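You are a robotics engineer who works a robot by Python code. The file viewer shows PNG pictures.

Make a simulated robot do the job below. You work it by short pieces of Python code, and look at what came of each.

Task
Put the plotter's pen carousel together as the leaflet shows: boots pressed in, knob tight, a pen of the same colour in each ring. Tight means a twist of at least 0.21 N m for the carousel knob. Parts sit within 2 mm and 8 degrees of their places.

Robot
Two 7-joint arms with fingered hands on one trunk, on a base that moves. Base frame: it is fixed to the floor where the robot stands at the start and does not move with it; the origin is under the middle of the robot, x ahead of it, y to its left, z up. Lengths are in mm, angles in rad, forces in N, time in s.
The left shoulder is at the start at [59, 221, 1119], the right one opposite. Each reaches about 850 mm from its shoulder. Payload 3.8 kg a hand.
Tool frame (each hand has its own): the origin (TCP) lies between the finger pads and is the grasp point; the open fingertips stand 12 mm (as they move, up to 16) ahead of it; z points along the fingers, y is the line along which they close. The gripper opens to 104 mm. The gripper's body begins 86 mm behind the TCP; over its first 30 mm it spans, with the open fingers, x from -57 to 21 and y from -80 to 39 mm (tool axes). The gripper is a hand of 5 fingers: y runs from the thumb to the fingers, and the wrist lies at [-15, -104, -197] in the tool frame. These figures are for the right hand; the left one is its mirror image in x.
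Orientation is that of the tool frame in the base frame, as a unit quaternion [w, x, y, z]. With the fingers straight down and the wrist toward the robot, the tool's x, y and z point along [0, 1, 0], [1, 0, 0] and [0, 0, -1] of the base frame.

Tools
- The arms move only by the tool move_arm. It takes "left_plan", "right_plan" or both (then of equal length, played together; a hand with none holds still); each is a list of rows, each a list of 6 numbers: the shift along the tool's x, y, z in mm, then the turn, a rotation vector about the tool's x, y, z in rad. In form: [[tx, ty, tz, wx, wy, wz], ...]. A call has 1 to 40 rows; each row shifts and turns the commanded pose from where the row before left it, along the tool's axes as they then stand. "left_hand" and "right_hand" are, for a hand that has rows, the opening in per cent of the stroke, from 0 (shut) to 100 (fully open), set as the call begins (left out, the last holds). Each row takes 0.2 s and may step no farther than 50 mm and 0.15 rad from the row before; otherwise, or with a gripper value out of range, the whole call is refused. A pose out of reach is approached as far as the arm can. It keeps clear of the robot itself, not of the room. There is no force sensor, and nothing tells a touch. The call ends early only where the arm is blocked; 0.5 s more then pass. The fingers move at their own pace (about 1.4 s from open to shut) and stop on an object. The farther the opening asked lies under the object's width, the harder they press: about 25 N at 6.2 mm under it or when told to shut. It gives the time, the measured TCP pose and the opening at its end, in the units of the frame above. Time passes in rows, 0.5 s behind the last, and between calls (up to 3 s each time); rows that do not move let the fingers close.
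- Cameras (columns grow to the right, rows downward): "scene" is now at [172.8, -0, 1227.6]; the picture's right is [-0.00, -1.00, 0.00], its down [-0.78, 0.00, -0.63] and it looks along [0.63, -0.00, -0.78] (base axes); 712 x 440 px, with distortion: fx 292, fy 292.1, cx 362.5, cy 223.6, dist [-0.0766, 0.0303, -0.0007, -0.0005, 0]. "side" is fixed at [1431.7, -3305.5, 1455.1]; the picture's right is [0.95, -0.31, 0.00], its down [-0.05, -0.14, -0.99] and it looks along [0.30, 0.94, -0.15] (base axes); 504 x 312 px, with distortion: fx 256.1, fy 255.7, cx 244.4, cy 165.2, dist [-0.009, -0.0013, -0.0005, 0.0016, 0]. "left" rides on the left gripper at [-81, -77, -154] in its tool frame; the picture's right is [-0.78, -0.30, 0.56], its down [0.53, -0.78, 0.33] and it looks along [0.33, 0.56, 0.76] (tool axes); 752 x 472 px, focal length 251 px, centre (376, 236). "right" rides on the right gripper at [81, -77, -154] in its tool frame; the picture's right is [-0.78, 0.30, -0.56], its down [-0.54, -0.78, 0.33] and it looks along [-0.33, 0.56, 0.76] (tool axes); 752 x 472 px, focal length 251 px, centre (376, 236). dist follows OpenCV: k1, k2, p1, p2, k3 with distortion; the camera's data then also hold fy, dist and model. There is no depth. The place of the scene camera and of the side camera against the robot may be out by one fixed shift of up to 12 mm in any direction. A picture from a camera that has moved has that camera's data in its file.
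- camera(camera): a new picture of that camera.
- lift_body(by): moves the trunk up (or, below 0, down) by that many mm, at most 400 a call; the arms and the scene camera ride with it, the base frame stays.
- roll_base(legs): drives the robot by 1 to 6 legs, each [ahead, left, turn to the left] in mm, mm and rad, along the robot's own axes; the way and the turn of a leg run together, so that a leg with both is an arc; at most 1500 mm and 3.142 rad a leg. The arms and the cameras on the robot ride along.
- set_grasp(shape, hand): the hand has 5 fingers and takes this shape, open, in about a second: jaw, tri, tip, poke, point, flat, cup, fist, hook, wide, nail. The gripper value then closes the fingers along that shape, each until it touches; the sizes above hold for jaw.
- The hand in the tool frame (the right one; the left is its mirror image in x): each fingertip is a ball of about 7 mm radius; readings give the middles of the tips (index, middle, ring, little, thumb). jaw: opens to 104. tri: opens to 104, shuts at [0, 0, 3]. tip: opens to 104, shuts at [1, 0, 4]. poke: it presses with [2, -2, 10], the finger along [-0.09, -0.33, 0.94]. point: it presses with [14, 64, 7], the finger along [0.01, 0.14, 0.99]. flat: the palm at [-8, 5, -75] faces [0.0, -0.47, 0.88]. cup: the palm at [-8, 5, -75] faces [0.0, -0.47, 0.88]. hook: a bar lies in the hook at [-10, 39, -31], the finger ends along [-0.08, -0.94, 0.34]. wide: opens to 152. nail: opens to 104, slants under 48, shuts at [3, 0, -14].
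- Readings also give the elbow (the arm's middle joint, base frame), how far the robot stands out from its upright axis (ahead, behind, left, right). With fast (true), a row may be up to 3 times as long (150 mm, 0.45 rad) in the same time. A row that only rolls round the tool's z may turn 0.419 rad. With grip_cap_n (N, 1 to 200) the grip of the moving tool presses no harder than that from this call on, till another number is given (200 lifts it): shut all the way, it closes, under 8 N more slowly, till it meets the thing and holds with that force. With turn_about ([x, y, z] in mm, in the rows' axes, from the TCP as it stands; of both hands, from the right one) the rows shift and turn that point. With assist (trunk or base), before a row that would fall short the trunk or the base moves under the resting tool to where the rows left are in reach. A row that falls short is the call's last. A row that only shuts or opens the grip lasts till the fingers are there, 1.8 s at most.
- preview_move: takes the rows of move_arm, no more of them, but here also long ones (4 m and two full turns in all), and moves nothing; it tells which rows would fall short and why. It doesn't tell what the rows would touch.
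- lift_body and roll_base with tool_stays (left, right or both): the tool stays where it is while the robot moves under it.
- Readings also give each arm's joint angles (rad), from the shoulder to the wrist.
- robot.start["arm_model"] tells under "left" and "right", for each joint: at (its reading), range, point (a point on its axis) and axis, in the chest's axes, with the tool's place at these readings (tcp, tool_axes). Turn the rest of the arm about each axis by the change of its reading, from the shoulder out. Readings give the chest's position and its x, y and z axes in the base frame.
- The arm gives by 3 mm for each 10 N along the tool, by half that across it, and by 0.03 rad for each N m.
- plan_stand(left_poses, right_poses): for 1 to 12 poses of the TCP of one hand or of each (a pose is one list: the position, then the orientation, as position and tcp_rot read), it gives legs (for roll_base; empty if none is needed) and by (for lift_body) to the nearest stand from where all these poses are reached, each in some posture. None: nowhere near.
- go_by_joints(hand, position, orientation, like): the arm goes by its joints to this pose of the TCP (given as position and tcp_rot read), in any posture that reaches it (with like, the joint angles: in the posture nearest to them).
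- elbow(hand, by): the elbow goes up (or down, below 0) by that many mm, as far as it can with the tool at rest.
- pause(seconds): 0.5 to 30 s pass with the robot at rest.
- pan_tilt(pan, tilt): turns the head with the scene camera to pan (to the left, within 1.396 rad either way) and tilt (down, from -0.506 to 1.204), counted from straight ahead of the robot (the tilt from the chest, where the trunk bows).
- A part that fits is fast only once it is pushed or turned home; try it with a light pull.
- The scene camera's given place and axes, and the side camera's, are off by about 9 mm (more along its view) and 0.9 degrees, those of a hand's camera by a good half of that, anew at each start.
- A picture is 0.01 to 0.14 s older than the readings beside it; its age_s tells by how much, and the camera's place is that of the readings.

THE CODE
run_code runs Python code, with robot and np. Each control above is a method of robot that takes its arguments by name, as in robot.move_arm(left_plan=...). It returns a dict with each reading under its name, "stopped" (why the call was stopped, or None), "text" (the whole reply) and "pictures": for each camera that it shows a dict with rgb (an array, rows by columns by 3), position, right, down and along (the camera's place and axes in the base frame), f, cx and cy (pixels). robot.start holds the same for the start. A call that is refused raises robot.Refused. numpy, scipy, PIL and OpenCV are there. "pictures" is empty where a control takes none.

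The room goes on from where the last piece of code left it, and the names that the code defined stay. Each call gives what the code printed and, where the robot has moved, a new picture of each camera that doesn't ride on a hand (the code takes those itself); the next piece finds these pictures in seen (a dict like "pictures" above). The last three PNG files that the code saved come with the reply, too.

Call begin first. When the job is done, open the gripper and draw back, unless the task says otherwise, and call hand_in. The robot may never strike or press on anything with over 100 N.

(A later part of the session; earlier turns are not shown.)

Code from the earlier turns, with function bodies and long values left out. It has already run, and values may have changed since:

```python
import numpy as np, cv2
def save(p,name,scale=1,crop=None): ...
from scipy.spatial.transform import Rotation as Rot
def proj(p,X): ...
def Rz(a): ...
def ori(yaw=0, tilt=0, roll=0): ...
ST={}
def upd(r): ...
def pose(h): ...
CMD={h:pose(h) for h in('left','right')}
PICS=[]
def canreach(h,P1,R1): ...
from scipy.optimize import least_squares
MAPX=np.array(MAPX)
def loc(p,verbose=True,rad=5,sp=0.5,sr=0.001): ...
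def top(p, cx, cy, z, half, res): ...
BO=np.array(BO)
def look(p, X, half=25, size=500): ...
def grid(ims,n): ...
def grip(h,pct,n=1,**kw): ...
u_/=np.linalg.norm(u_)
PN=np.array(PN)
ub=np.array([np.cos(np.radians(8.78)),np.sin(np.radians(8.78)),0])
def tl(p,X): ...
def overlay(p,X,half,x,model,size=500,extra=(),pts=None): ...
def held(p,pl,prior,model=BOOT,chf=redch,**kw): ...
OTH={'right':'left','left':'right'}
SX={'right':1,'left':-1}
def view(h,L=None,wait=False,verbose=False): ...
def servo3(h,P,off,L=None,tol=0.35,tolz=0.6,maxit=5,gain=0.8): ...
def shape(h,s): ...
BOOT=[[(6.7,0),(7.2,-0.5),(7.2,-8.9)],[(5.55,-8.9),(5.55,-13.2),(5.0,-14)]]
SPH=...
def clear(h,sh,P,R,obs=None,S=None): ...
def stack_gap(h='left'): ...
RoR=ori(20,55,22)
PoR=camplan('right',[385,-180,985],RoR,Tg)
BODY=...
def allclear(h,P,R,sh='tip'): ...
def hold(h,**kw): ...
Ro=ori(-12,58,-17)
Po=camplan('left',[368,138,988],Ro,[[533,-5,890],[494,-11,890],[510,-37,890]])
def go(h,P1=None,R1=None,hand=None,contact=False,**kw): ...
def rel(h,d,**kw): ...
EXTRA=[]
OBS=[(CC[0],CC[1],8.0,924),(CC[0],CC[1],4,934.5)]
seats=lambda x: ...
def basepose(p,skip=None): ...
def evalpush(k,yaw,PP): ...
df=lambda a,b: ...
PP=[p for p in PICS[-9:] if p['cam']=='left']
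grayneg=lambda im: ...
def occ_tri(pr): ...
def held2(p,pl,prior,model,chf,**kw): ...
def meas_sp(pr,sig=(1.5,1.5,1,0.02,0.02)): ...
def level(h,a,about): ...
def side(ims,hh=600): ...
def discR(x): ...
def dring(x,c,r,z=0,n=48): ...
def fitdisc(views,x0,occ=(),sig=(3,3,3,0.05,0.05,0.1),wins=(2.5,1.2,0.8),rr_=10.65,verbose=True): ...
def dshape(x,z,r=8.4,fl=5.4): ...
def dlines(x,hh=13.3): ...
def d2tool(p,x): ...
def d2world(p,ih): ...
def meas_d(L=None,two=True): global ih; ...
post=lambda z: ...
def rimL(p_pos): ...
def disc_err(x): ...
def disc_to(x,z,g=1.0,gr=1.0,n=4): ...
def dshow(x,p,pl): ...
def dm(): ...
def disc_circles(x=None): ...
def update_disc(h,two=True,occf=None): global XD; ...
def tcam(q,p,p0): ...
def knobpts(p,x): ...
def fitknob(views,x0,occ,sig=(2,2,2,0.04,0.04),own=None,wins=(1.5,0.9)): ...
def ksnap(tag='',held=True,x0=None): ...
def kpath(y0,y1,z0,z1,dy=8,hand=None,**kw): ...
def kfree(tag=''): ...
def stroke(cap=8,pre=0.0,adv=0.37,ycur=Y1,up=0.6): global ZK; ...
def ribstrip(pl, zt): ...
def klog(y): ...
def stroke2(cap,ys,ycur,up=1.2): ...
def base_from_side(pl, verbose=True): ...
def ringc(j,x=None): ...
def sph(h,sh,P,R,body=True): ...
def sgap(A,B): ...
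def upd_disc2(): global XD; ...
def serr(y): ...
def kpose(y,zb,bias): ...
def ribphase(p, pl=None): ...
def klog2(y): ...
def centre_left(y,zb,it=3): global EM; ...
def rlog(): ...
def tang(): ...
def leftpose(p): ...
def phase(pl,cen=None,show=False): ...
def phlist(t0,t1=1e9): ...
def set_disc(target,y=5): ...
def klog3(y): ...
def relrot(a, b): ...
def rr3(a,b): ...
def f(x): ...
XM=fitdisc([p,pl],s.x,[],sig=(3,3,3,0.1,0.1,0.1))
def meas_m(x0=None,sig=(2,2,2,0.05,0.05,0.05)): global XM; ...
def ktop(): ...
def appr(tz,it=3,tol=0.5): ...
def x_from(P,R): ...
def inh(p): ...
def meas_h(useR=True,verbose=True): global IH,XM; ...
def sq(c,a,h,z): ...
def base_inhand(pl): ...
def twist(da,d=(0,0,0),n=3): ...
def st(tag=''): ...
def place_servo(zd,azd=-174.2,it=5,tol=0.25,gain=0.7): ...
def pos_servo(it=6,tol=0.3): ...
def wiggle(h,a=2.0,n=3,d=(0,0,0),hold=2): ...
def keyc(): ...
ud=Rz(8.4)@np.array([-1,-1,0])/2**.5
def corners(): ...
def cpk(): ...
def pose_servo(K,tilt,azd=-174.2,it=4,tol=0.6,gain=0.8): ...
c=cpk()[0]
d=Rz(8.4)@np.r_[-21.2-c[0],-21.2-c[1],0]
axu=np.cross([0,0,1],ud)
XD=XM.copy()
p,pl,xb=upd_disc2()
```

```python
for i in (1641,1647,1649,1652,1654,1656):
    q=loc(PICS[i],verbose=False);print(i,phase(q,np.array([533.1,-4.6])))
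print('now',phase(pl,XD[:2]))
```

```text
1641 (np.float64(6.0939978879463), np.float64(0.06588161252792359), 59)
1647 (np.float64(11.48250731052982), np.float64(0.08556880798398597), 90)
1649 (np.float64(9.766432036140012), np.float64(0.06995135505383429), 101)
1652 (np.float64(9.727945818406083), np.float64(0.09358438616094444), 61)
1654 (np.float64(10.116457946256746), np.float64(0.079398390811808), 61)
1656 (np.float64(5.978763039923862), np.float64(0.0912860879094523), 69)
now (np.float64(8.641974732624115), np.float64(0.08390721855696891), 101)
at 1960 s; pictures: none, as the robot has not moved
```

```python
CMD['left']=(pose('left')[0],CMD['left'][1])
rel('left',[0,0,45],n=5,quiet=True)
m=(MAPX[:,0]>700)&(MAPX[:,0]<950)&(MAPX[:,1]>-180)&(MAPX[:,1]<200)&(MAPX[:,2]>915)&(MAPX[:,2]<1150)
X=MAPX[m];print(len(X))
f=lambda c:X[:,0]-(c[0]+c[1]*X[:,1]+c[2]*(X[:,2]-900))
s=least_squares(f,[780,-0.15,0.4],loss='cauchy',f_scale=1);LF=s.x;print(LF,np.median(np.abs(s.fun)),(np.abs(s.fun)<2).sum(),X[np.abs(s.fun)<2].min(0),X[np.abs(s.fun)<2].max(0))
def leafgap(h,P,R,sh='tip'):
    W=sph(h,sh,np.array(P,float),R);n=np.r_[1,-LF[1],-LF[2]];d=-(W[:,0]-(LF[0]+LF[1]*W[:,1]+LF[2]*(W[:,2]-900)))/np.linalg.norm(n)-W[:,3];return round(d.min(),1)
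for nm,i,h in(('orange',2,'left'),('blue',0,'left'),('green',5,'left'),('purple',9,'right')):
    for y in(-45,-30,-10,10,30,48):
        P=np.r_[PN[i,:2],910];print(nm,y,leafgap(h,P,ori(y,0)),allclear(h,P,ori(y,0)),end=' | ')
    print()
print(OBS,EXTRA); print(SPH['tip'].round(1),BODY)
```

```text
8569
[801.301  -0.146   0.585] 0.4878562926446648 7763 [ 786.204 -171.282  915.115] [ 936.81   199.578 1120.712]
orange -45 36.7 (np.float64(9.6), np.float64(51.7)) | orange -30 38.8 (np.float64(11.5), np.float64(51.7)) | orange -10 41.0 (np.float64(11.5), np.float64(51.7)) | orange 10 39.6 (np.float64(11.5), np.float64(51.7)) | orange 30 40.8 (np.float64(11.5), np.float64(51.7)) | orange 48 44.1 (np.float64(11.5), np.float64(51.7)) | 
blue -45 37.6 (np.float64(9.2), np.float64(51.7)) | blue -30 39.8 (np.float64(11.5), np.float64(51.7)) | blue -10 41.9 (np.float64(11.5), np.float64(51.7)) | blue 10 40.5 (np.float64(11.5), np.float64(51.7)) | blue 30 41.8 (np.float64(11.5), np.float64(51.7)) | blue 48 45.0 (np.float64(11.5), np.float64(51.7)) | 
green -45 35.7 (np.float64(10.0), np.float64(51.7)) | green -30 37.8 (np.float64(11.5), np.float64(51.7)) | green -10 40.0 (np.float64(11.5), np.float64(51.7)) | green 10 38.6 (np.float64(11.5), np.float64(51.7)) | green 30 39.8 (np.float64(11.5), np.float64(51.7)) | green 48 43.0 (np.float64(11.5), np.float64(51.7)) | 
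purple -45 45.7 (np.float64(11.5), np.float64(51.7)) | purple -30 41.8 (np.float64(11.5), np.float64(51.7)) | purple -10 38.5 (np.float64(11.5), np.float64(51.7)) | purple 10 37.7 (np.float64(11.5), np.float64(51.7)) | purple 30 39.4 (np.float64(11.5), np.float64(51.7)) | purple 48 36.8 (np.float64(11.5), np.float64(51.7)) | 
[(np.float64(533.1940503810433), np.float64(-4.351885476741542), 8.0, 924), (np.float64(533.1940503810433), np.float64(-4.351885476741542), 4, 934.5)] []
[[  1.   25.  -10.    7.5]
 [  1.2  27.2 -16.5   7.8]
 [  1.5  29.5 -23.    8. ]
 [  1.8  31.8 -29.5   8.2]
 [  2.   34.  -36.    8.5]
 [  2.   34.  -36.    8.5]
 [  3.5  34.2 -48.2   8.9]
 [  5.   34.5 -60.5   9.2]
 [  6.5  34.8 -72.8   9.6]
 [  8.   35.  -85.   10. ]
 [  0.  -28.  -18.   10. ]
 [  0.  -30.2 -25.5  10.8]
 [  0.  -32.5 -33.   11.5]
 [  0.  -34.8 -40.5  12.2]
 [  0.  -37.  -48.   13. ]
 [  0.  -37.  -48.   13. ]
 [  0.  -40.2 -58.5  14.8]
 [  0.  -43.5 -69.   16.5]
 [  0.  -46.8 -79.5  18.2]
 [  0.  -50.  -90.   20. ]
 [ -9.   -4.  -47.    7. ]
 [ -9.2  -2.2 -43.    7.1]
 [ -9.5  -0.5 -39.    7.2]
 [ -9.8   1.2 -35.    7.4]
 [-10.    3.  -31.    7.5]
 [-10.    3.  -31.    7.5]
 [-10.2  10.2 -31.2   7.6]
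 [-10.5  17.5 -31.5   7.8]
 [-10.8  24.8 -31.8   7.9]
 [-11.   32.  -32.    8. ]
 [-25.   -7.  -55.    7. ]
 [-25.5  -5.  -50.8   7.1]
 [-26.   -3.  -46.5   7.2]
 [-26.5  -1.  -42.2   7.4]
 [-27.    1.  -38.    7.5]
 [-27.    1.  -38.    7.5]
 [-27.5   8.2 -38.    7.6]
 [-28.   15.5 -38.    7.8]
 [-28.5  22.8 -38.    7.9]
 [-29.   30.  -38.    8. ]
 [-40.    0.  -47.    7. ]
 [-40.8   6.  -47.    7.2]
 [-41.5  12.  -47.    7.5]
 [-42.2  18.  -47.    7.8]
 [-43.   24.  -47.    8. ]] [[ -35   15  -95   22]
 [   0   15  -95   22]
 [ -35  -25 -115   22]
 [   0  -50 -100   24]
 [ -15  -65 -150   45]
 [ -15 -104 -197   55]
 [  80  -84 -160   30]
 [ -45   22  -47    8]]
at 1962 s; pictures: scene, side
```

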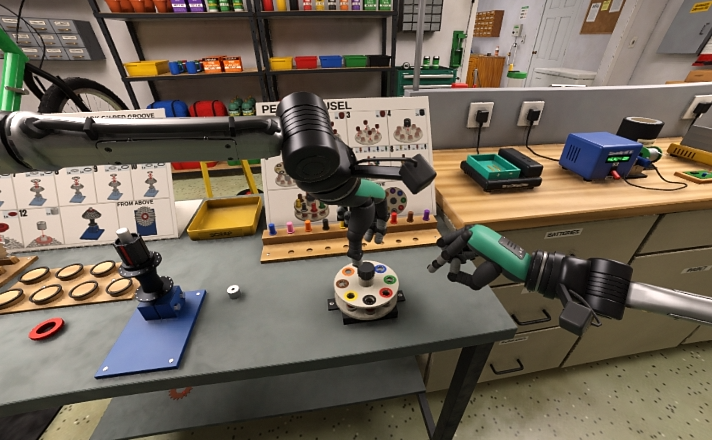

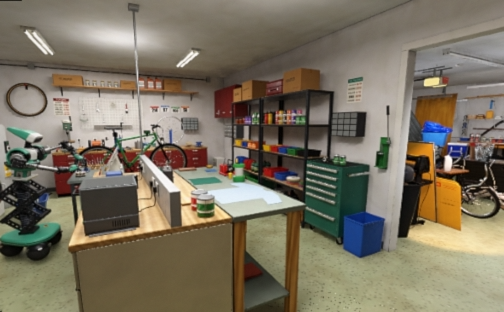

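```python
PLACED=[]
def car_obs():
    O=[(XD[0],XD[1],54,909),(XD[0],XD[1],14.2,941.2)]
    for j in PLACED: c=ringc(j);O+=[(c[0],c[1],6,931),(c[0],c[1],8.2,911.5)]
    return O
PTAKEN=set()
def world_obs():
    O=car_obs()+[(545,220,12,876),(649,252,13,883),(495,335,48,1042),(505,305,40,905)]
    O+=[(*(BO[0,:2]+u_[:2]*t),20,871) for t in range(-50,330,15)]+[(*(BO[0,:2]+u_[:2]*t+ub[:2]*48),16,889) for t in range(-50,330,12)]+[(*PN[i,:2],6,911.5) for i in range(10) if i not in PTAKEN]
    return O
print(Po,Ro,PoR,RoR,list(SPH.keys()))
for sh in SPH: print(sh,allclear('left',Po,Ro,sh),allclear('right',PoR,RoR,sh))
cpos=lambda h,P,R:P+R@[81*SX[h],-77,-154]
print(cpos('left',Po,Ro),cpos('right',PoR,RoR),cpos('right',*pose('right')))
print(ST['left_elbow'],ST['right_elbow'],ST['left_joint angles'])
```

```text
[558.846 133.117 953.667] [[ 0.441  0.518  0.732]
 [ 0.884 -0.11  -0.455]
 [-0.155  0.848 -0.507]] [ 572.469 -127.189  951.797] [[-0.605  0.539  0.586]
 [ 0.766  0.196  0.612]
 [ 0.215  0.819 -0.532]] ['poke', 'tip', 'tri']
poke (np.float64(41.8), np.float64(47.2)) (np.float64(80.4), np.float64(52.3))
tip (np.float64(41.8), np.float64(47.2)) (np.float64(80.7), np.float64(52.3))
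tri (np.float64(41.8), np.float64(47.2)) (np.float64(70.2), np.float64(52.3))
[370.382 140.016 978.959] [ 391.745 -174.437  988.026] [ 384.281 -211.45  1001.023]
[307.0, 349.3, 1202.9] [180.9, -483.6, 1101.1] [2.082, 0.553, -1.782, 1.836, 1.311, -1.068, 0.981]
at 1962 s; pictures: none, as the robot has not moved
```

```python
hold('left',grip_cap_n=200)
R=ori(-10,0);off=R@[-81,-77,-154]
ims=[]
for cxy in([560,10],[515,-5]):
    P=np.r_[np.array(cxy)-off[:2],945 if cxy[0]>530 else 925]
    print(P,allclear('left',P,R,'tri'),leafgap('left',P,R,'tri'),canreach('left',P,R))
P=np.r_[np.array([560,10])-off[:2],935]
go('left',[P[0],P[1],985],R,quiet=True);shape('left','tip');go('left',P,hand=27,quiet=True)
p=view('left',disc_circles(),wait=True)
im=top(p,XD[0],XD[1],896.7,62,0.13)
save(np.clip(255*(im/255.)**0.6,0,255).astype(np.uint8),'a.png');save(p,'b.png',1.5);pT=p
```

```text
[649.896  76.399 945.   ] (np.float64(44.3), np.float64(73.2)) 113.1 True
[604.896  61.399 925.   ] (np.float64(26.4), np.float64(53.2)) 143.5 True
at 1966 s; pictures: scene, side, a.png, b.png
```

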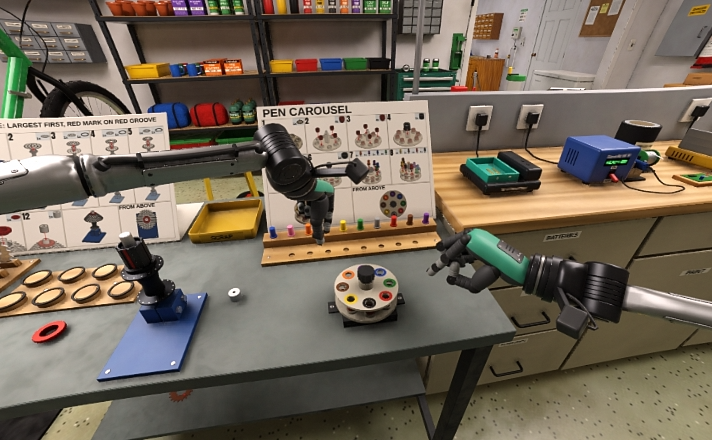

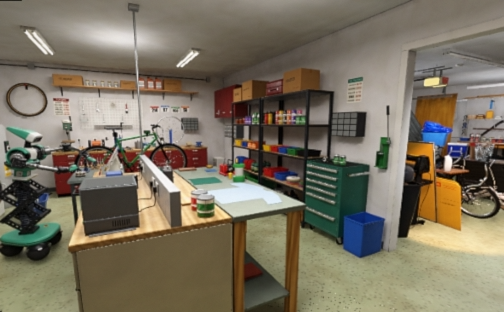

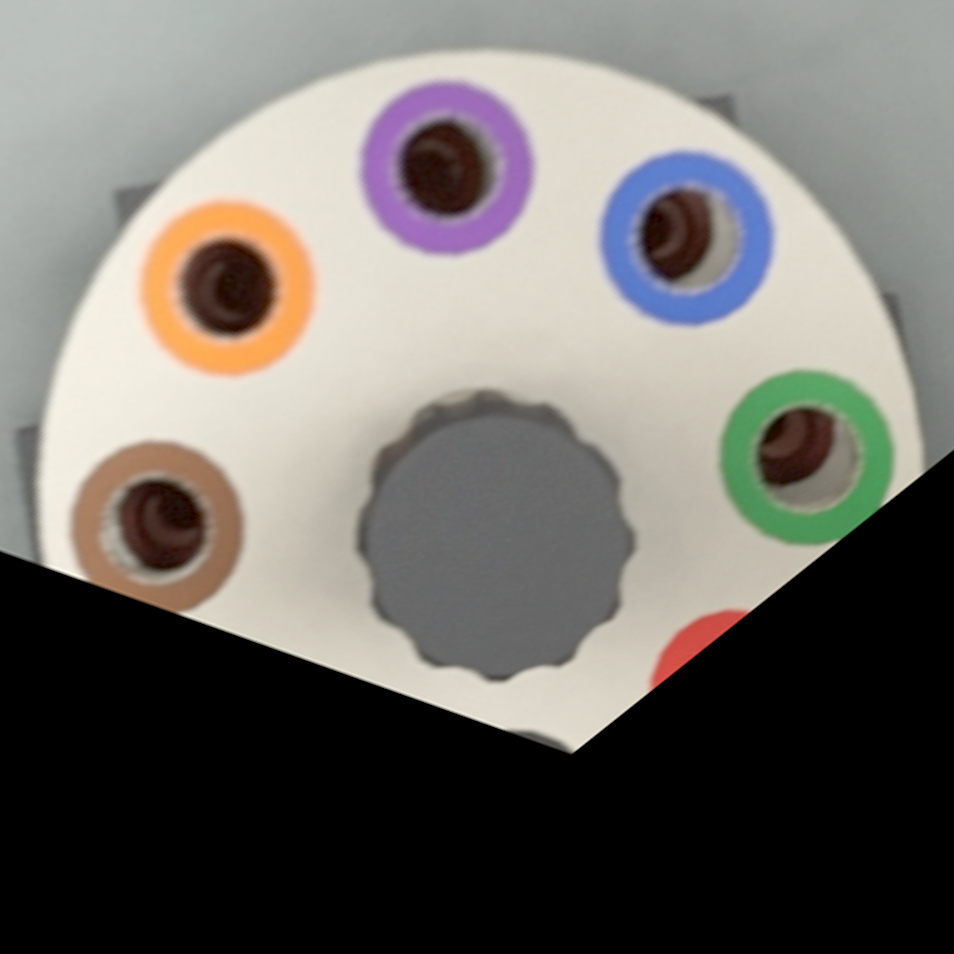

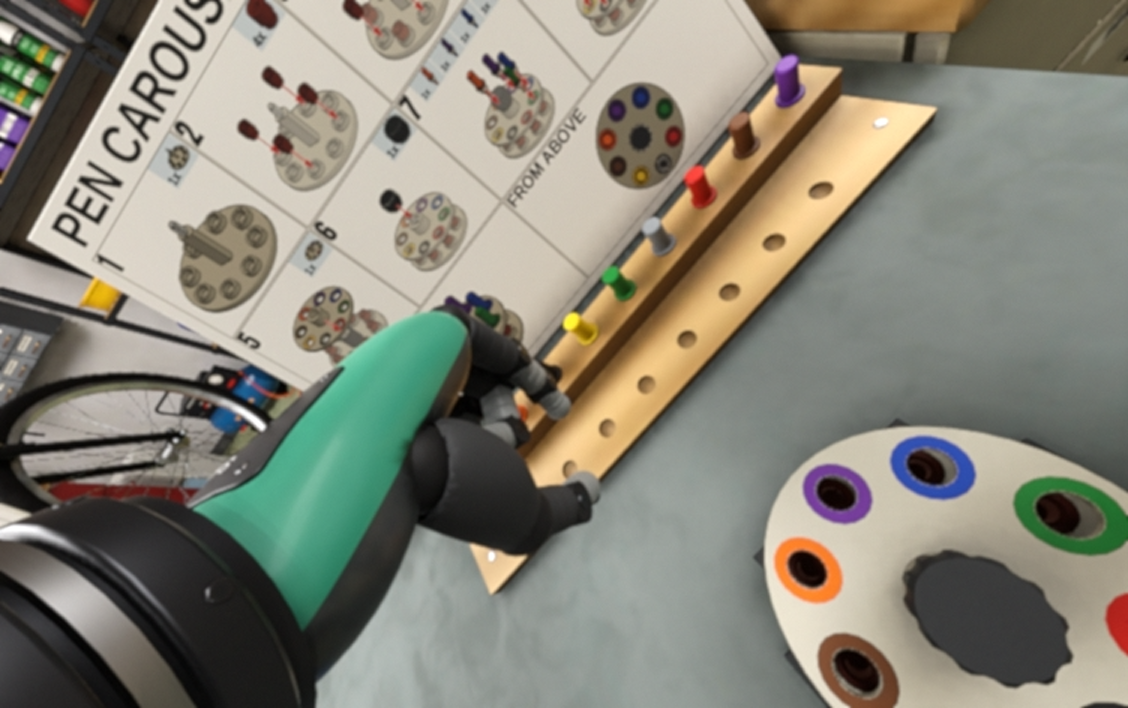

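```python
S=seats(np.array([XD[0],XD[1],8.04]));ims=[]
for k in (2,1,0,7,6):
    im=top(pT,S[k,0],S[k,1],896.7,9,0.05)[:360,:360];im=np.clip(255*(im/90.)**0.8,0,255).astype(np.uint8).copy()
    cv2.circle(im,(180,180),int(3.2/0.05),(0,255,0),1,cv2.LINE_AA);ims.append(im)
save(grid(ims,5),'a.png')
```

```text
at 1966 s; pictures: a.png
```

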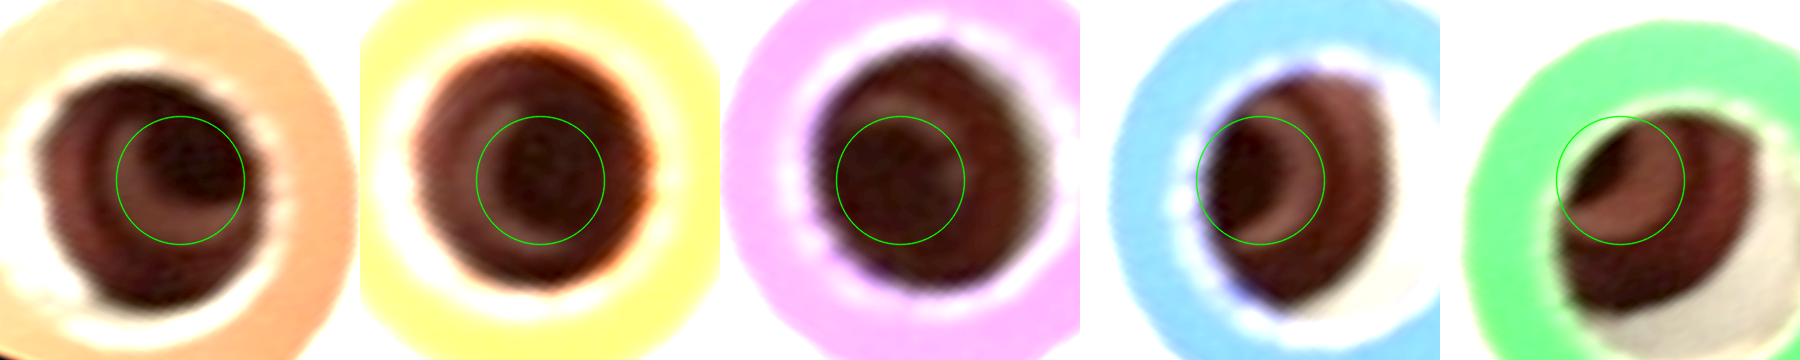

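```python
print(BOOT)
PI=dict(blue=0,pink=1,orange=2,black=3,yellow=4,green=5,grey=6,red=7,brown=8,purple=9)
i=PI['orange'];R=ori(45,0);P=np.r_[PN[i,:2],935]
assert canreach('left',np.r_[PN[i,:2],912],R)
go('left',[P[0]-20,P[1]-10,960],R,quiet=True);go('left',P,step=20,quiet=True)
p=view('left',wait=True);print(p['Pt'],stack_gap())
PEN=[[(5.75,0),(5.75,-19.5)],[(8,-19.5),(8,-22)]]
ims=[overlay(p,[*PN[k,:2],900],20,np.r_[PN[k,:2],911,0,0],PEN,500) for k in(2,3,4)]+[look(p,[*PN[k,:2],900],20) for k in(2,3,4)]
save(grid(ims,3),'a.png');save(p,'b.png',1.5)
```

```text
[[(6.7, 0), (7.2, -0.5), (7.2, -8.9)], [(5.55, -8.9), (5.55, -13.2), (5.0, -14)]]
[713.969 124.299 935.864] 196
at 1969 s; pictures: scene, side, a.png, b.png
```

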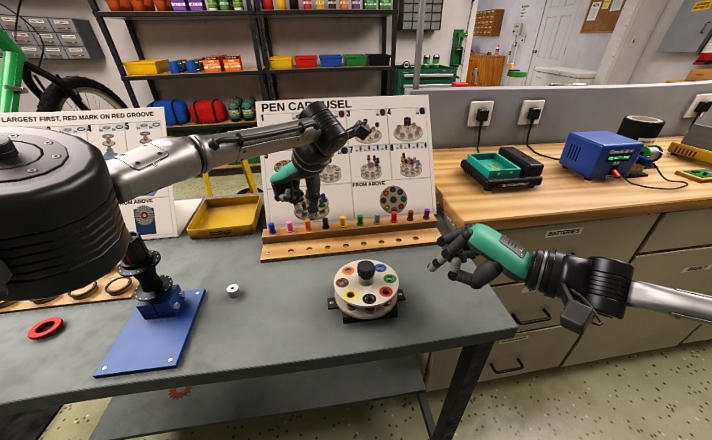

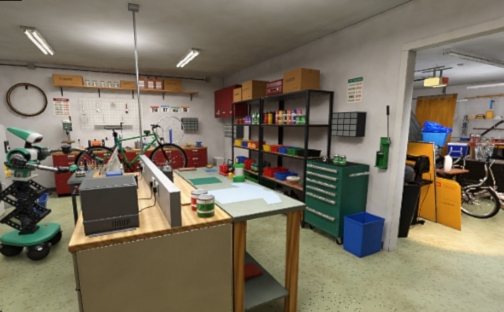

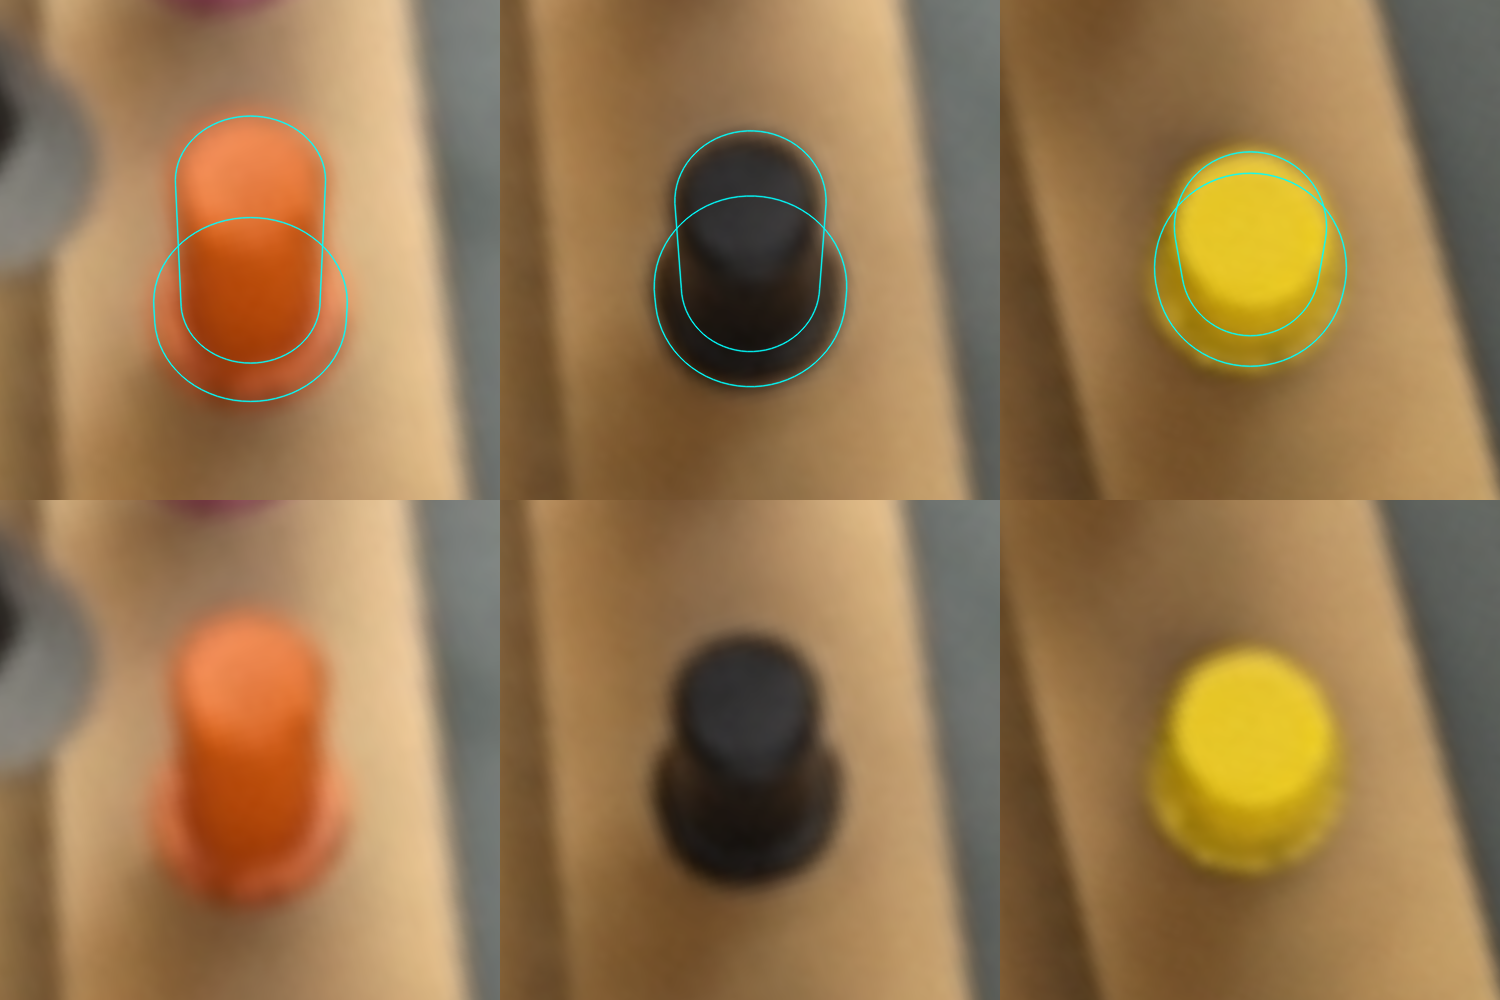

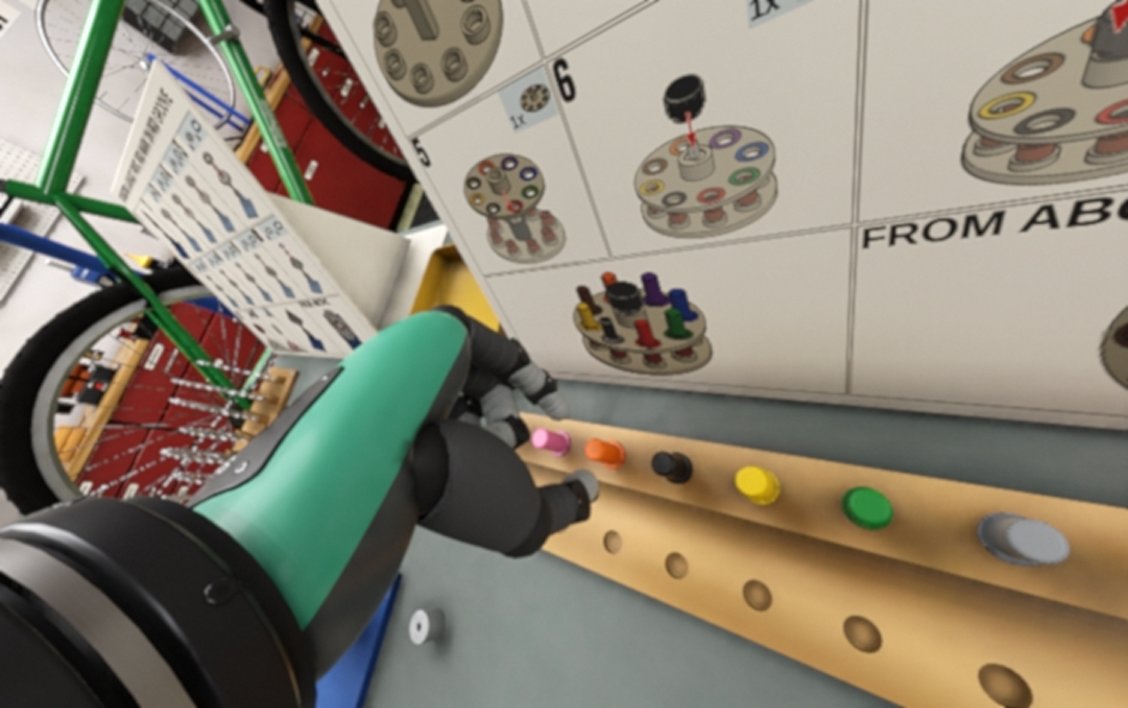

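```python
def pick_pen(h,name,yaw,lift=True):
    i=PI[name];R=ori(yaw,0);b=np.r_[PN[i,:2],0];off=np.array([0.4*SX[h],-0.9 if h=='right' else -0.1,0])
    hold(h,grip_cap_n=200);shape(h,'tip')
    assert canreach(h,b+[0,0,910],R)
    if np.linalg.norm(CMD[h][0][:2]-b[:2])>10:
        if CMD[h][0][2]<975: rel(h,[0,0,980-CMD[h][0][2]],quiet=True)
        go(h,b+[-8,0,980],R,hand=27,quiet=True)
    go(h,b+[0,0,930],R,step=20,hand=27,quiet=True)
    p,e=servo3(h,b+[0,0,928],off,None,tol=0.7,tolz=1.5)
    ims=[overlay(p,b+[0,0,902],22,np.r_[b[:2],911,0,0],PEN,400)]
    rel(h,[0,0,-17]+e,n=4,quiet=True)
    p,e=servo3(h,b+[0,0,910],off,None,tol=0.4,tolz=0.6)
    ims.append(overlay(p,b+[0,0,902],22,np.r_[b[:2],911,0,0],PEN,400))
    grip(h,0,grip_cap_n=5);upd(robot.pause(seconds=0.5))
    ft=ST[h+'_fingertips'];print('  closed',ST[h+'_opening'],ft[0],ft[4])
    p1=view(h);ims.append(overlay(p1,b+[0,0,902],22,np.r_[b[:2],911,0,0],PEN,400))
    PTAKEN.add(i);PP[h]=(tl(p1,b+[0,0,911]),p1['Rt'].T@[0,0,1]);print('  top in tool',PP[h][0].round(2))
    if lift:
        for k in range(3):
            rel(h,[0,0,11],n=3,quiet=True);p2=view(h);e=b[:2]-(p2['Pt']+p2['Rt']@PP[h][0])[:2]
            if k<2 and np.abs(e).max()>0.8: rel(h,[*(0.7*e),0],n=1,quiet=True)
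        rel(h,[0,0,35],quiet=True);p2=view(h);ims.append(look(p2,p2['Pt']-[0,0,18],32,400))
    return ims
PP={}
ims=pick_pen('left','orange',45)
save(grid(ims,4),'a.png')
```

```text
servo it 1 e [0.63, 0.4, -0.03]
  servo it 0 e [-0.26, -0.1, -0.44]
  closed 9.3 [-1.1, 9.7, 3.9] [0.0, -13.0, 2.1]
  top in tool [-0.2  -0.54 -0.36]
at 1978 s; pictures: scene, side, a.png
```

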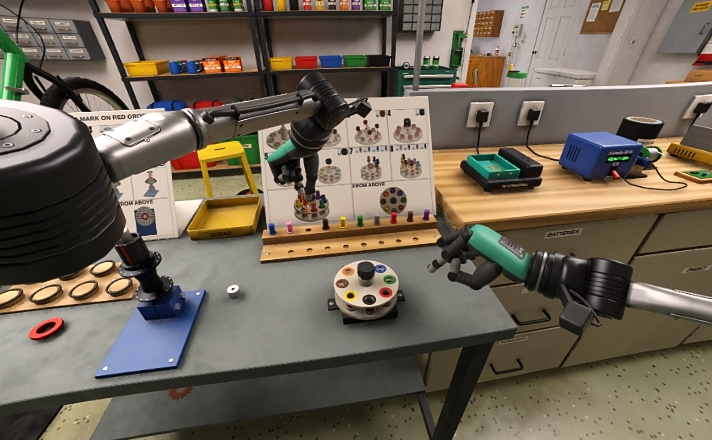

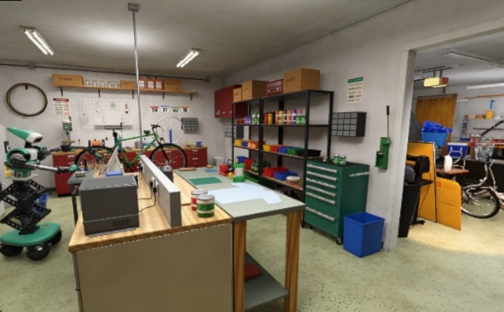

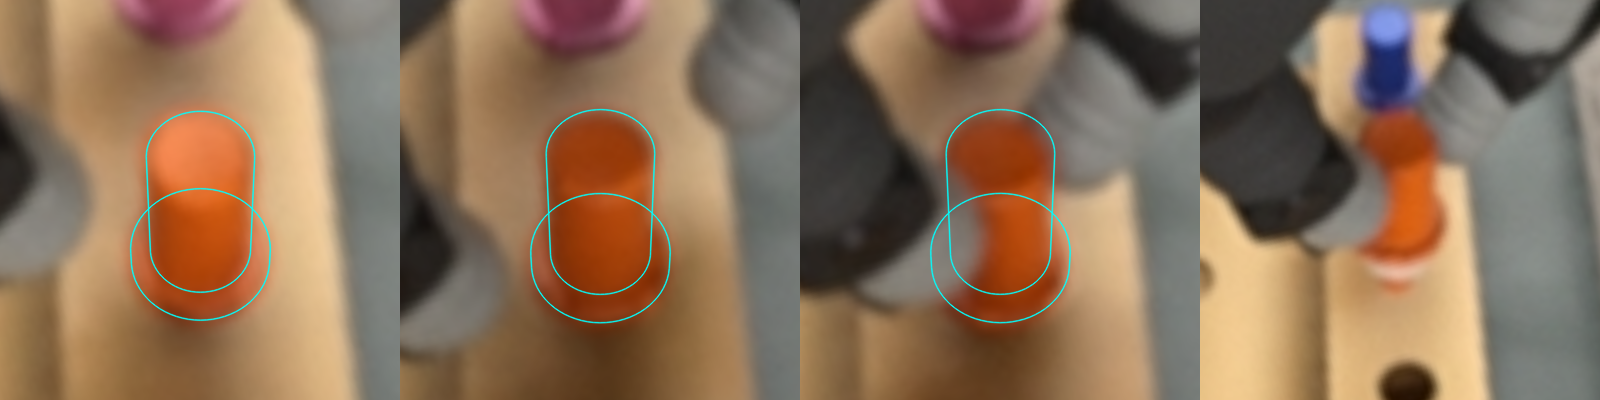

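```python
JJ=dict(black=0,red=1,green=2,blue=3,purple=4,orange=5,brown=6,yellow=7)
def tipS(h,op=14.5):
    S=[]
    for t in np.linspace(0,1,5):
        S.append([*(np.array([1,op,3.8])+t*np.array([0,10,-14])),7.2+0.5*t]);S.append([*(np.array([0,-op,2.5])+t*np.array([0,-11,-20])),7.5+2.5*t])
    return np.vstack([S,SPH['tip']])
def yaw_scan(h,name,ys,z=929.5):
    c=ringc(JJ[name]);out=[]
    for y in ys:
        out.append((y,float(clear(h,'tip',np.r_[c[:2],z],ori(y,0),[o for o in car_obs() if o[2]<50],tipS(h)))))
    return out
print(yaw_scan('left','orange',range(-60,91,15)))
c=ringc(JJ['orange']);print(c)
R=ori(-20,0);P=np.r_[c[:2],985]
go('left',[640,80,990],ori(15,0),quiet=True);go('left',P,R,quiet=True);go('left',np.r_[c[:2],972],quiet=True,n=3)
p=view('left',disc_circles(),wait=True);pl=view('right',disc_circles())
T=p['Pt']+p['Rt']@PP['left'][0]
save(grid([look(p,T-[0,0,25],35,700),look(pl,T-[0,0,25],35,700)],2),'a.png');print(T,pl['position'])
```

```text
[(-60, 14.9), (-45, 18.7), (-30, 18.7), (-15, 13.6), (0, 7.7), (15, 1.7), (30, -3.0), (45, -5.9), (60, -5.6), (75, -2.5), (90, 2.7)]
[557.794  26.575 908.462]
[557.075  27.873 971.993] [ 380.205 -217.737 1000.58 ]
at 1982 s; pictures: scene, side, a.png
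```

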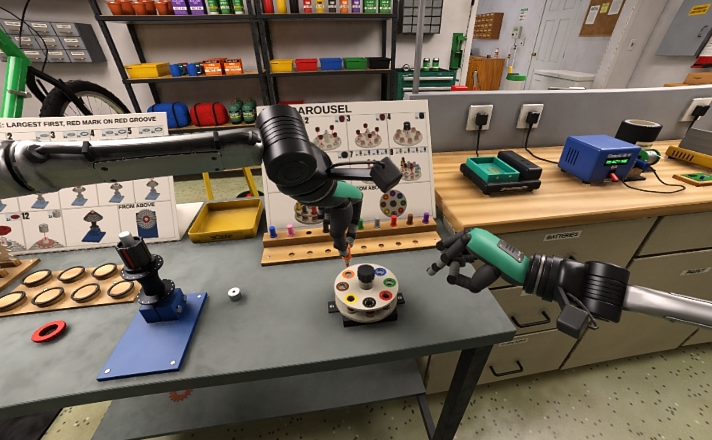

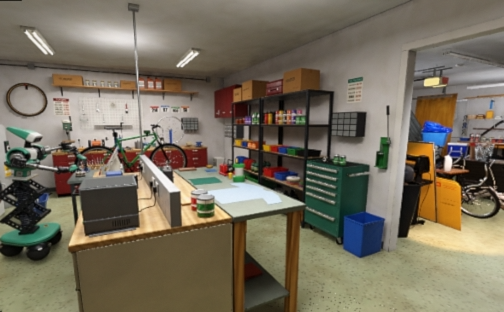

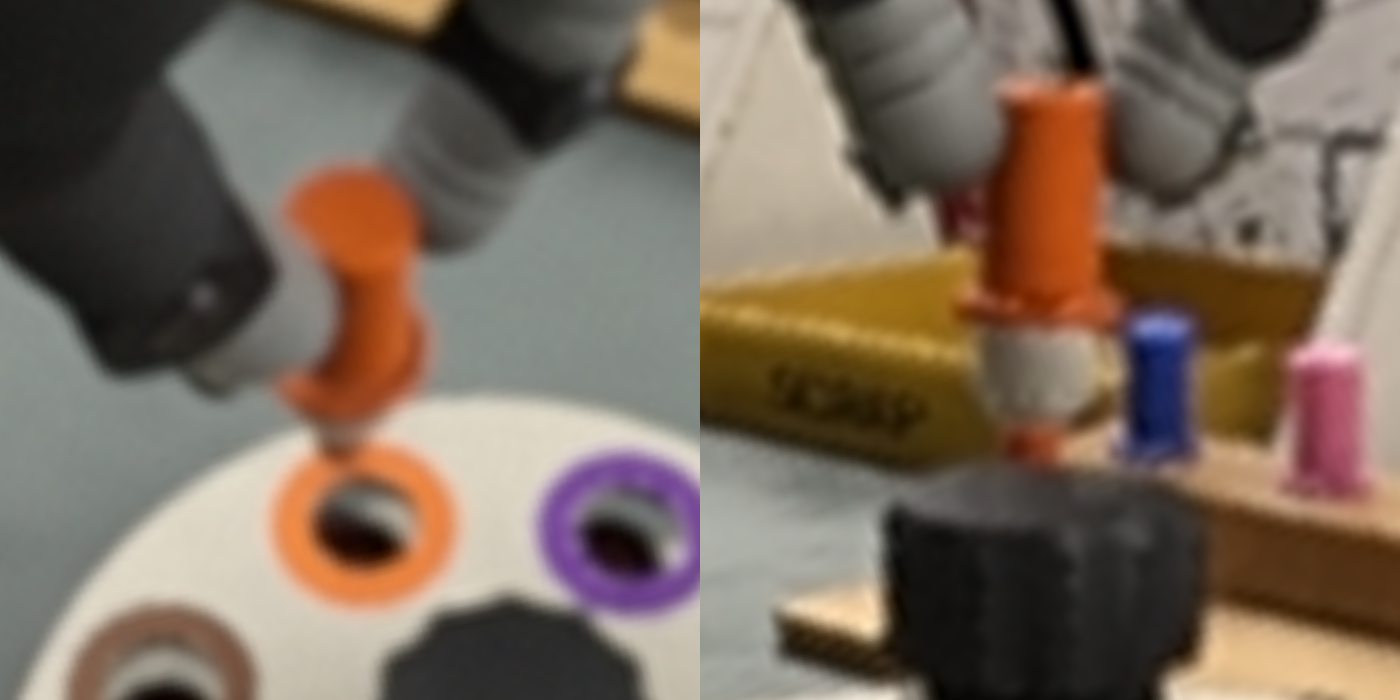

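```python
go('left',[545,15,1000],ori(-35,0),quiet=True);go('left',[475,-50,975+20],quiet=True)
print(min(np.linalg.norm(a[:3]-b[:3])-a[3]-b[3] for a in sph('left','tip',*pose('left')) for b in sph('right','poke',*pose('right'))))
go('left',[470,-50,965],quiet=True)
p=view('left',wait=True);pl=view('right')
T=p['Pt']+p['Rt']@PP['left'][0]
save(grid([look(p,T-[0,0,22],30,750),look(pl,T-[0,0,22],30,750)],2),'a.png');print(T,pl['position'])
```

```text
66.24459630997858
[469.171 -47.2   964.916] [ 380.002 -217.658 1000.735]
at 1986 s; pictures: scene, side, a.png
```

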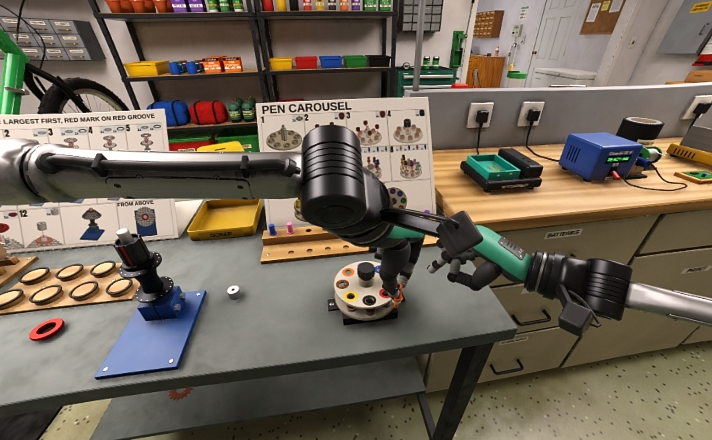

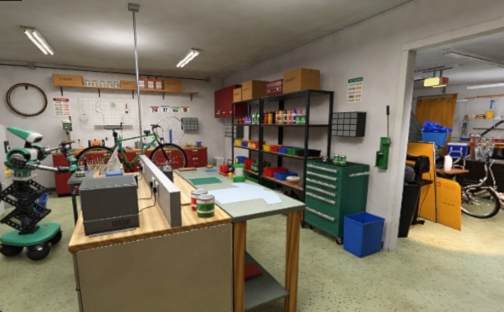

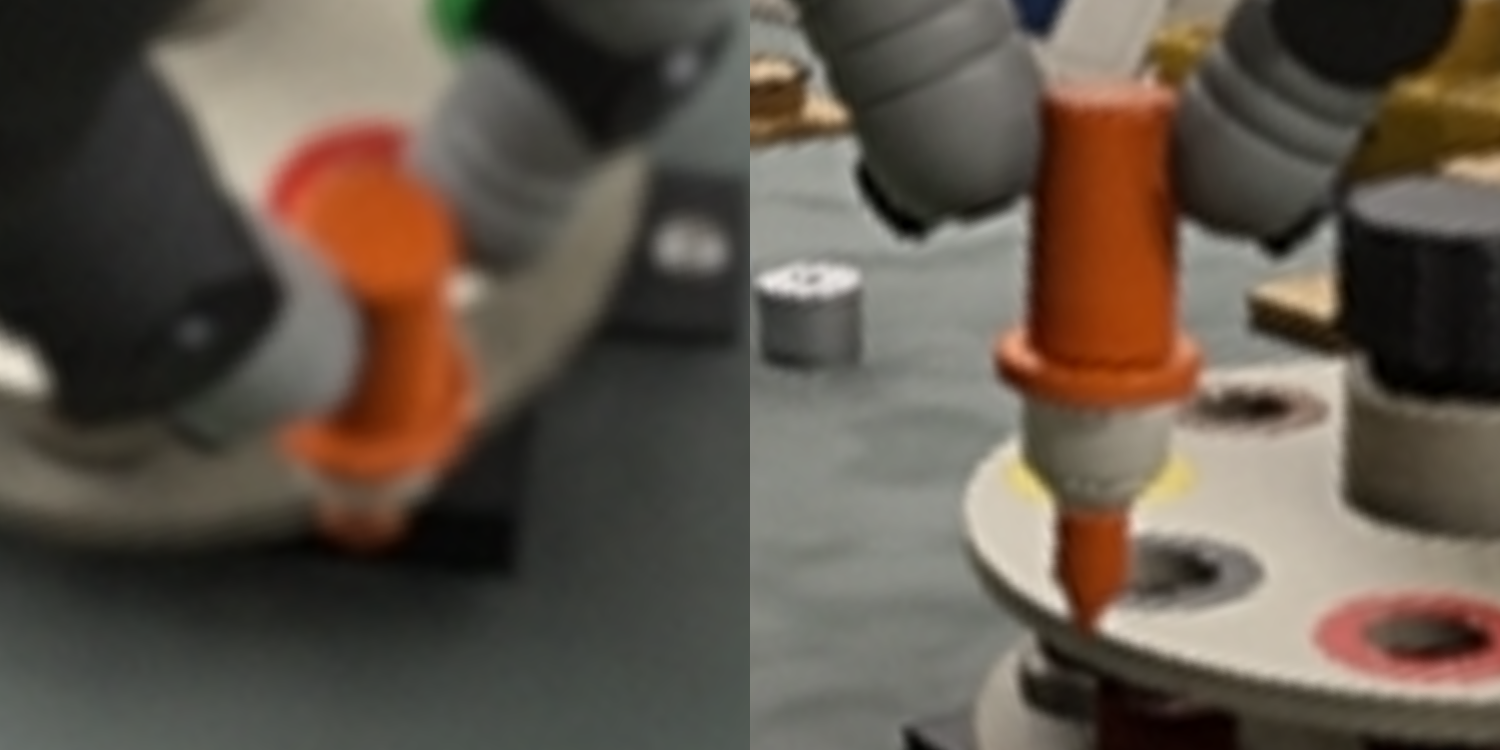

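```python
PEN=[[(5.45,0),(5.85,-21.3)],[(8,-21.3),(8,-23.5)],[(2.9,-35),(2.9,-41.3),(0.6,-46.3)]]
def cch(ref):
    ref=np.array(ref,float);ref=ref/ref.sum()
    def f(im):
        c=(im+4)/(im+4).sum(-1,keepdims=True);d=ref-1/3;return (c-1/3)@d/(d@d)*100
    return f
def pen_fit(h,p,pl,chf=None,prior=None,sig=(1.5,1.5,1.5,0.08,0.08),verbose=True):
    c,a=PP[h] if prior is None else prior
    if chf is None:
        u=proj(p,[p['Pt']+p['Rt']@c])[0].round().astype(int);col=p['rgb'][u[1]-2:u[1]+3,u[0]-2:u[0]+3].reshape(-1,3).mean(0)
        chf=cch(col+4) if col.max()-col.min()>18 else (lambda im:-im.mean(-1))
    x,pts,pr=held(p,pl,(c,a),model=PEN,chf=chf,sig=sig,wins=(2.5,1.5,0.8),thr=3)
    if verbose: print('  pen top',pr[0].round(2),'axis',np.degrees(pr[1][:2]).round(1),'world tilt',np.degrees(x[3:5]).round(1),'n',[None if q is None else len(q) for q in pts])
    return x,pts,pr
x,pts,pr=pen_fit('left',p,pl)
save(grid([overlay(v,x[:3]-[0,0,22],30,x,PEN,750,(),e) for v,e in zip([p,pl],pts)],2),'a.png')
```

```text
pen top [ 1.74 -1.87 -1.14] axis [7.5 0.9] world tilt [5.  5.2] n [50, 95]
at 1986 s; pictures: a.png
```

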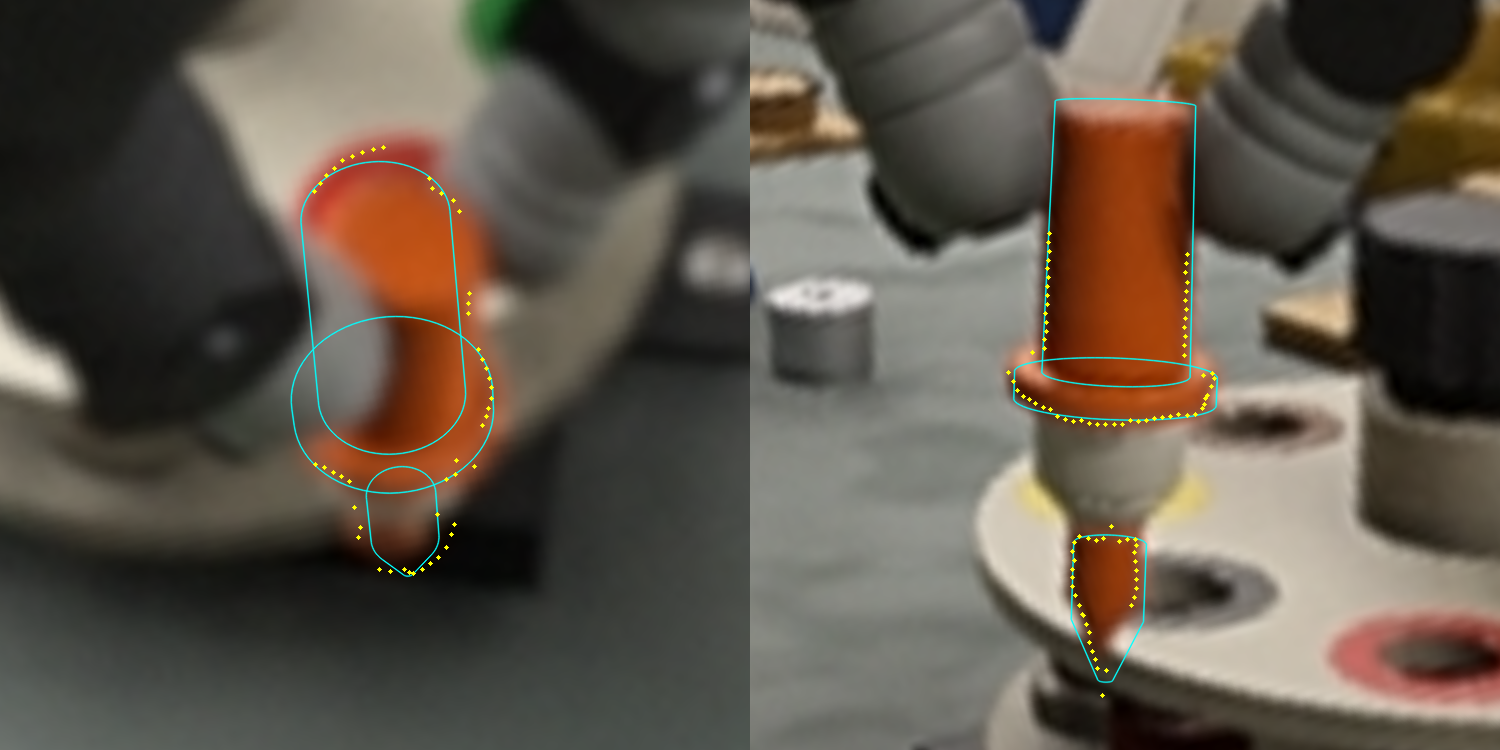

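```python
def cch(ref):
    d=np.array(ref,float);d=d-d.mean();d/=np.linalg.norm(d)
    return lambda im:im@d
def pen_meas(h,P,R,name=None,use2=True):
    if CMD[h][0][2]<1000: rel(h,[0,0,1005-CMD[h][0][2]],quiet=True)
    go(h,[P[0],P[1],1005],R,quiet=True,step=30,rstep=0.1);go(h,P,quiet=True,step=15)
    p=view(h,disc_circles(),wait=True);pl=view(OTH[h],disc_circles()) if use2 else None
    x,pts,pr=pen_fit(h,p,pl,chf=(lambda im:-im.mean(-1)) if name=='black' else None)
    return pr,[overlay(v,x[:3]-[0,0,22],30,x,PEN,500,(),e) for v,e in zip([p,pl],pts)]
pr,ims=pen_meas('left',[545,85,960],ori(-35,0))
save(grid(ims,2),'a.png')
```

```text
pen top [-1.88 -1.66 -2.01] axis [-0.7  1.4] world tilt [ 0.7 -1.8] n [64, 65]
at 1989 s; pictures: scene, side, a.png
```

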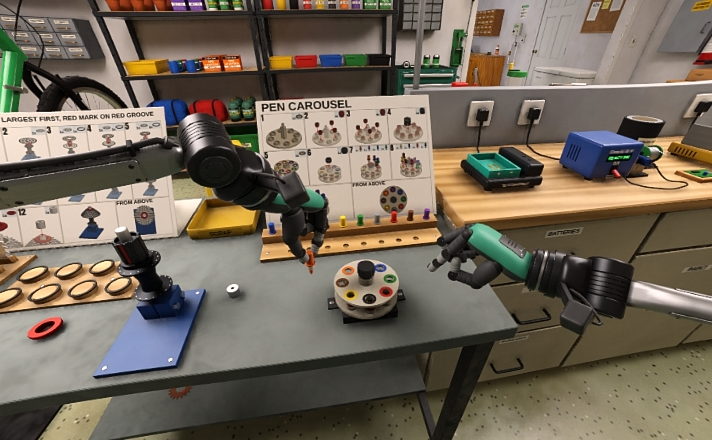

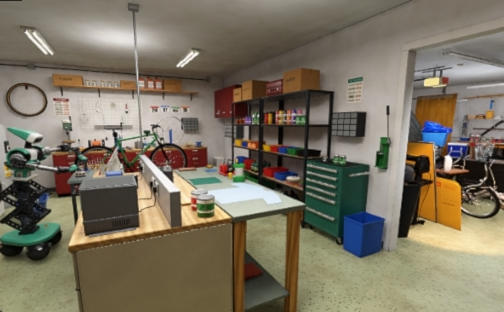

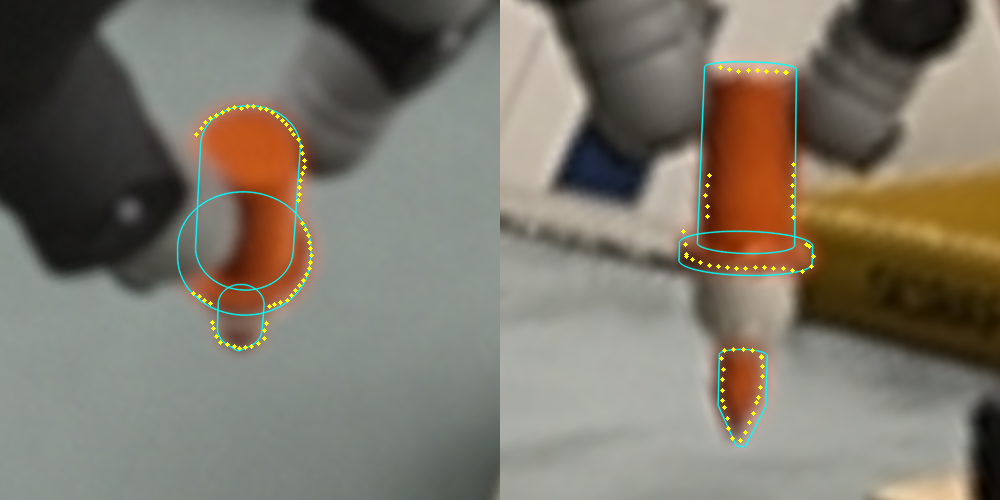

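```python
BAZ=8.04
def seat_of(j):
    S=seats(np.array([XD[0],XD[1],BAZ]));c=ringc(j);return S[np.argmin(np.linalg.norm(S[:,:2]-c[:2],axis=1))]
def Lplace(j):
    L=disc_circles();return [l for k,l in enumerate(L) if k!=j and k not in PLACED]
def pen_down(h,name,yaw,pr,gap=7.0):
    j=JJ[name];c=ringc(j);s=seat_of(j);t=0.6*c[:2]+0.4*s[:2];off=pr[0]-33*pr[1]
    R=ori(yaw,0);aw=R@pr[1];v=np.cross(aw,[0,0,1]);R=Rot.from_rotvec(v).as_matrix()@R
    zt=lambda g:XD[2]+g+23.5-33
    go(h,np.r_[CMD[h][0][:2],1005],quiet=True);go(h,np.r_[t,972]-R@off,R,quiet=True,step=25)
    go(h,np.r_[t,zt(28)]-R@off,quiet=True,step=15)
    p,e=servo3(h,np.r_[t,zt(27)],off,Lplace(j),tol=0.7,tolz=1.5)
    rel(h,e+[0,0,-13],n=4,quiet=True)
    p,e=servo3(h,np.r_[t,zt(13.5)],off,Lplace(j),tol=0.5,tolz=1.0)
    rel(h,e*0.7+[0,0,gap-13.5],n=3,quiet=True)
    p=view(h,Lplace(j));pl=view(OTH[h],Lplace(j));e=np.r_[t,zt(gap)]-(p['Pt']+p['Rt']@off);print('  final e',e.round(2))
    return p,pl,e
p,pl,e=pen_down('left','orange',-35,pr)
c=ringc(JJ['orange']);save(grid([look(p,c+[0,0,8],30),look(pl,c+[0,0,8],30)],2),'a.png')
```

```text
servo it 1 e [-0.56, -0.24, -0.21]
  servo it 0 e [0.42, 0.39, -0.2]
  final e [-0.29  0.26 -0.23]
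at 1996 s; pictures: scene, side, a.png
```

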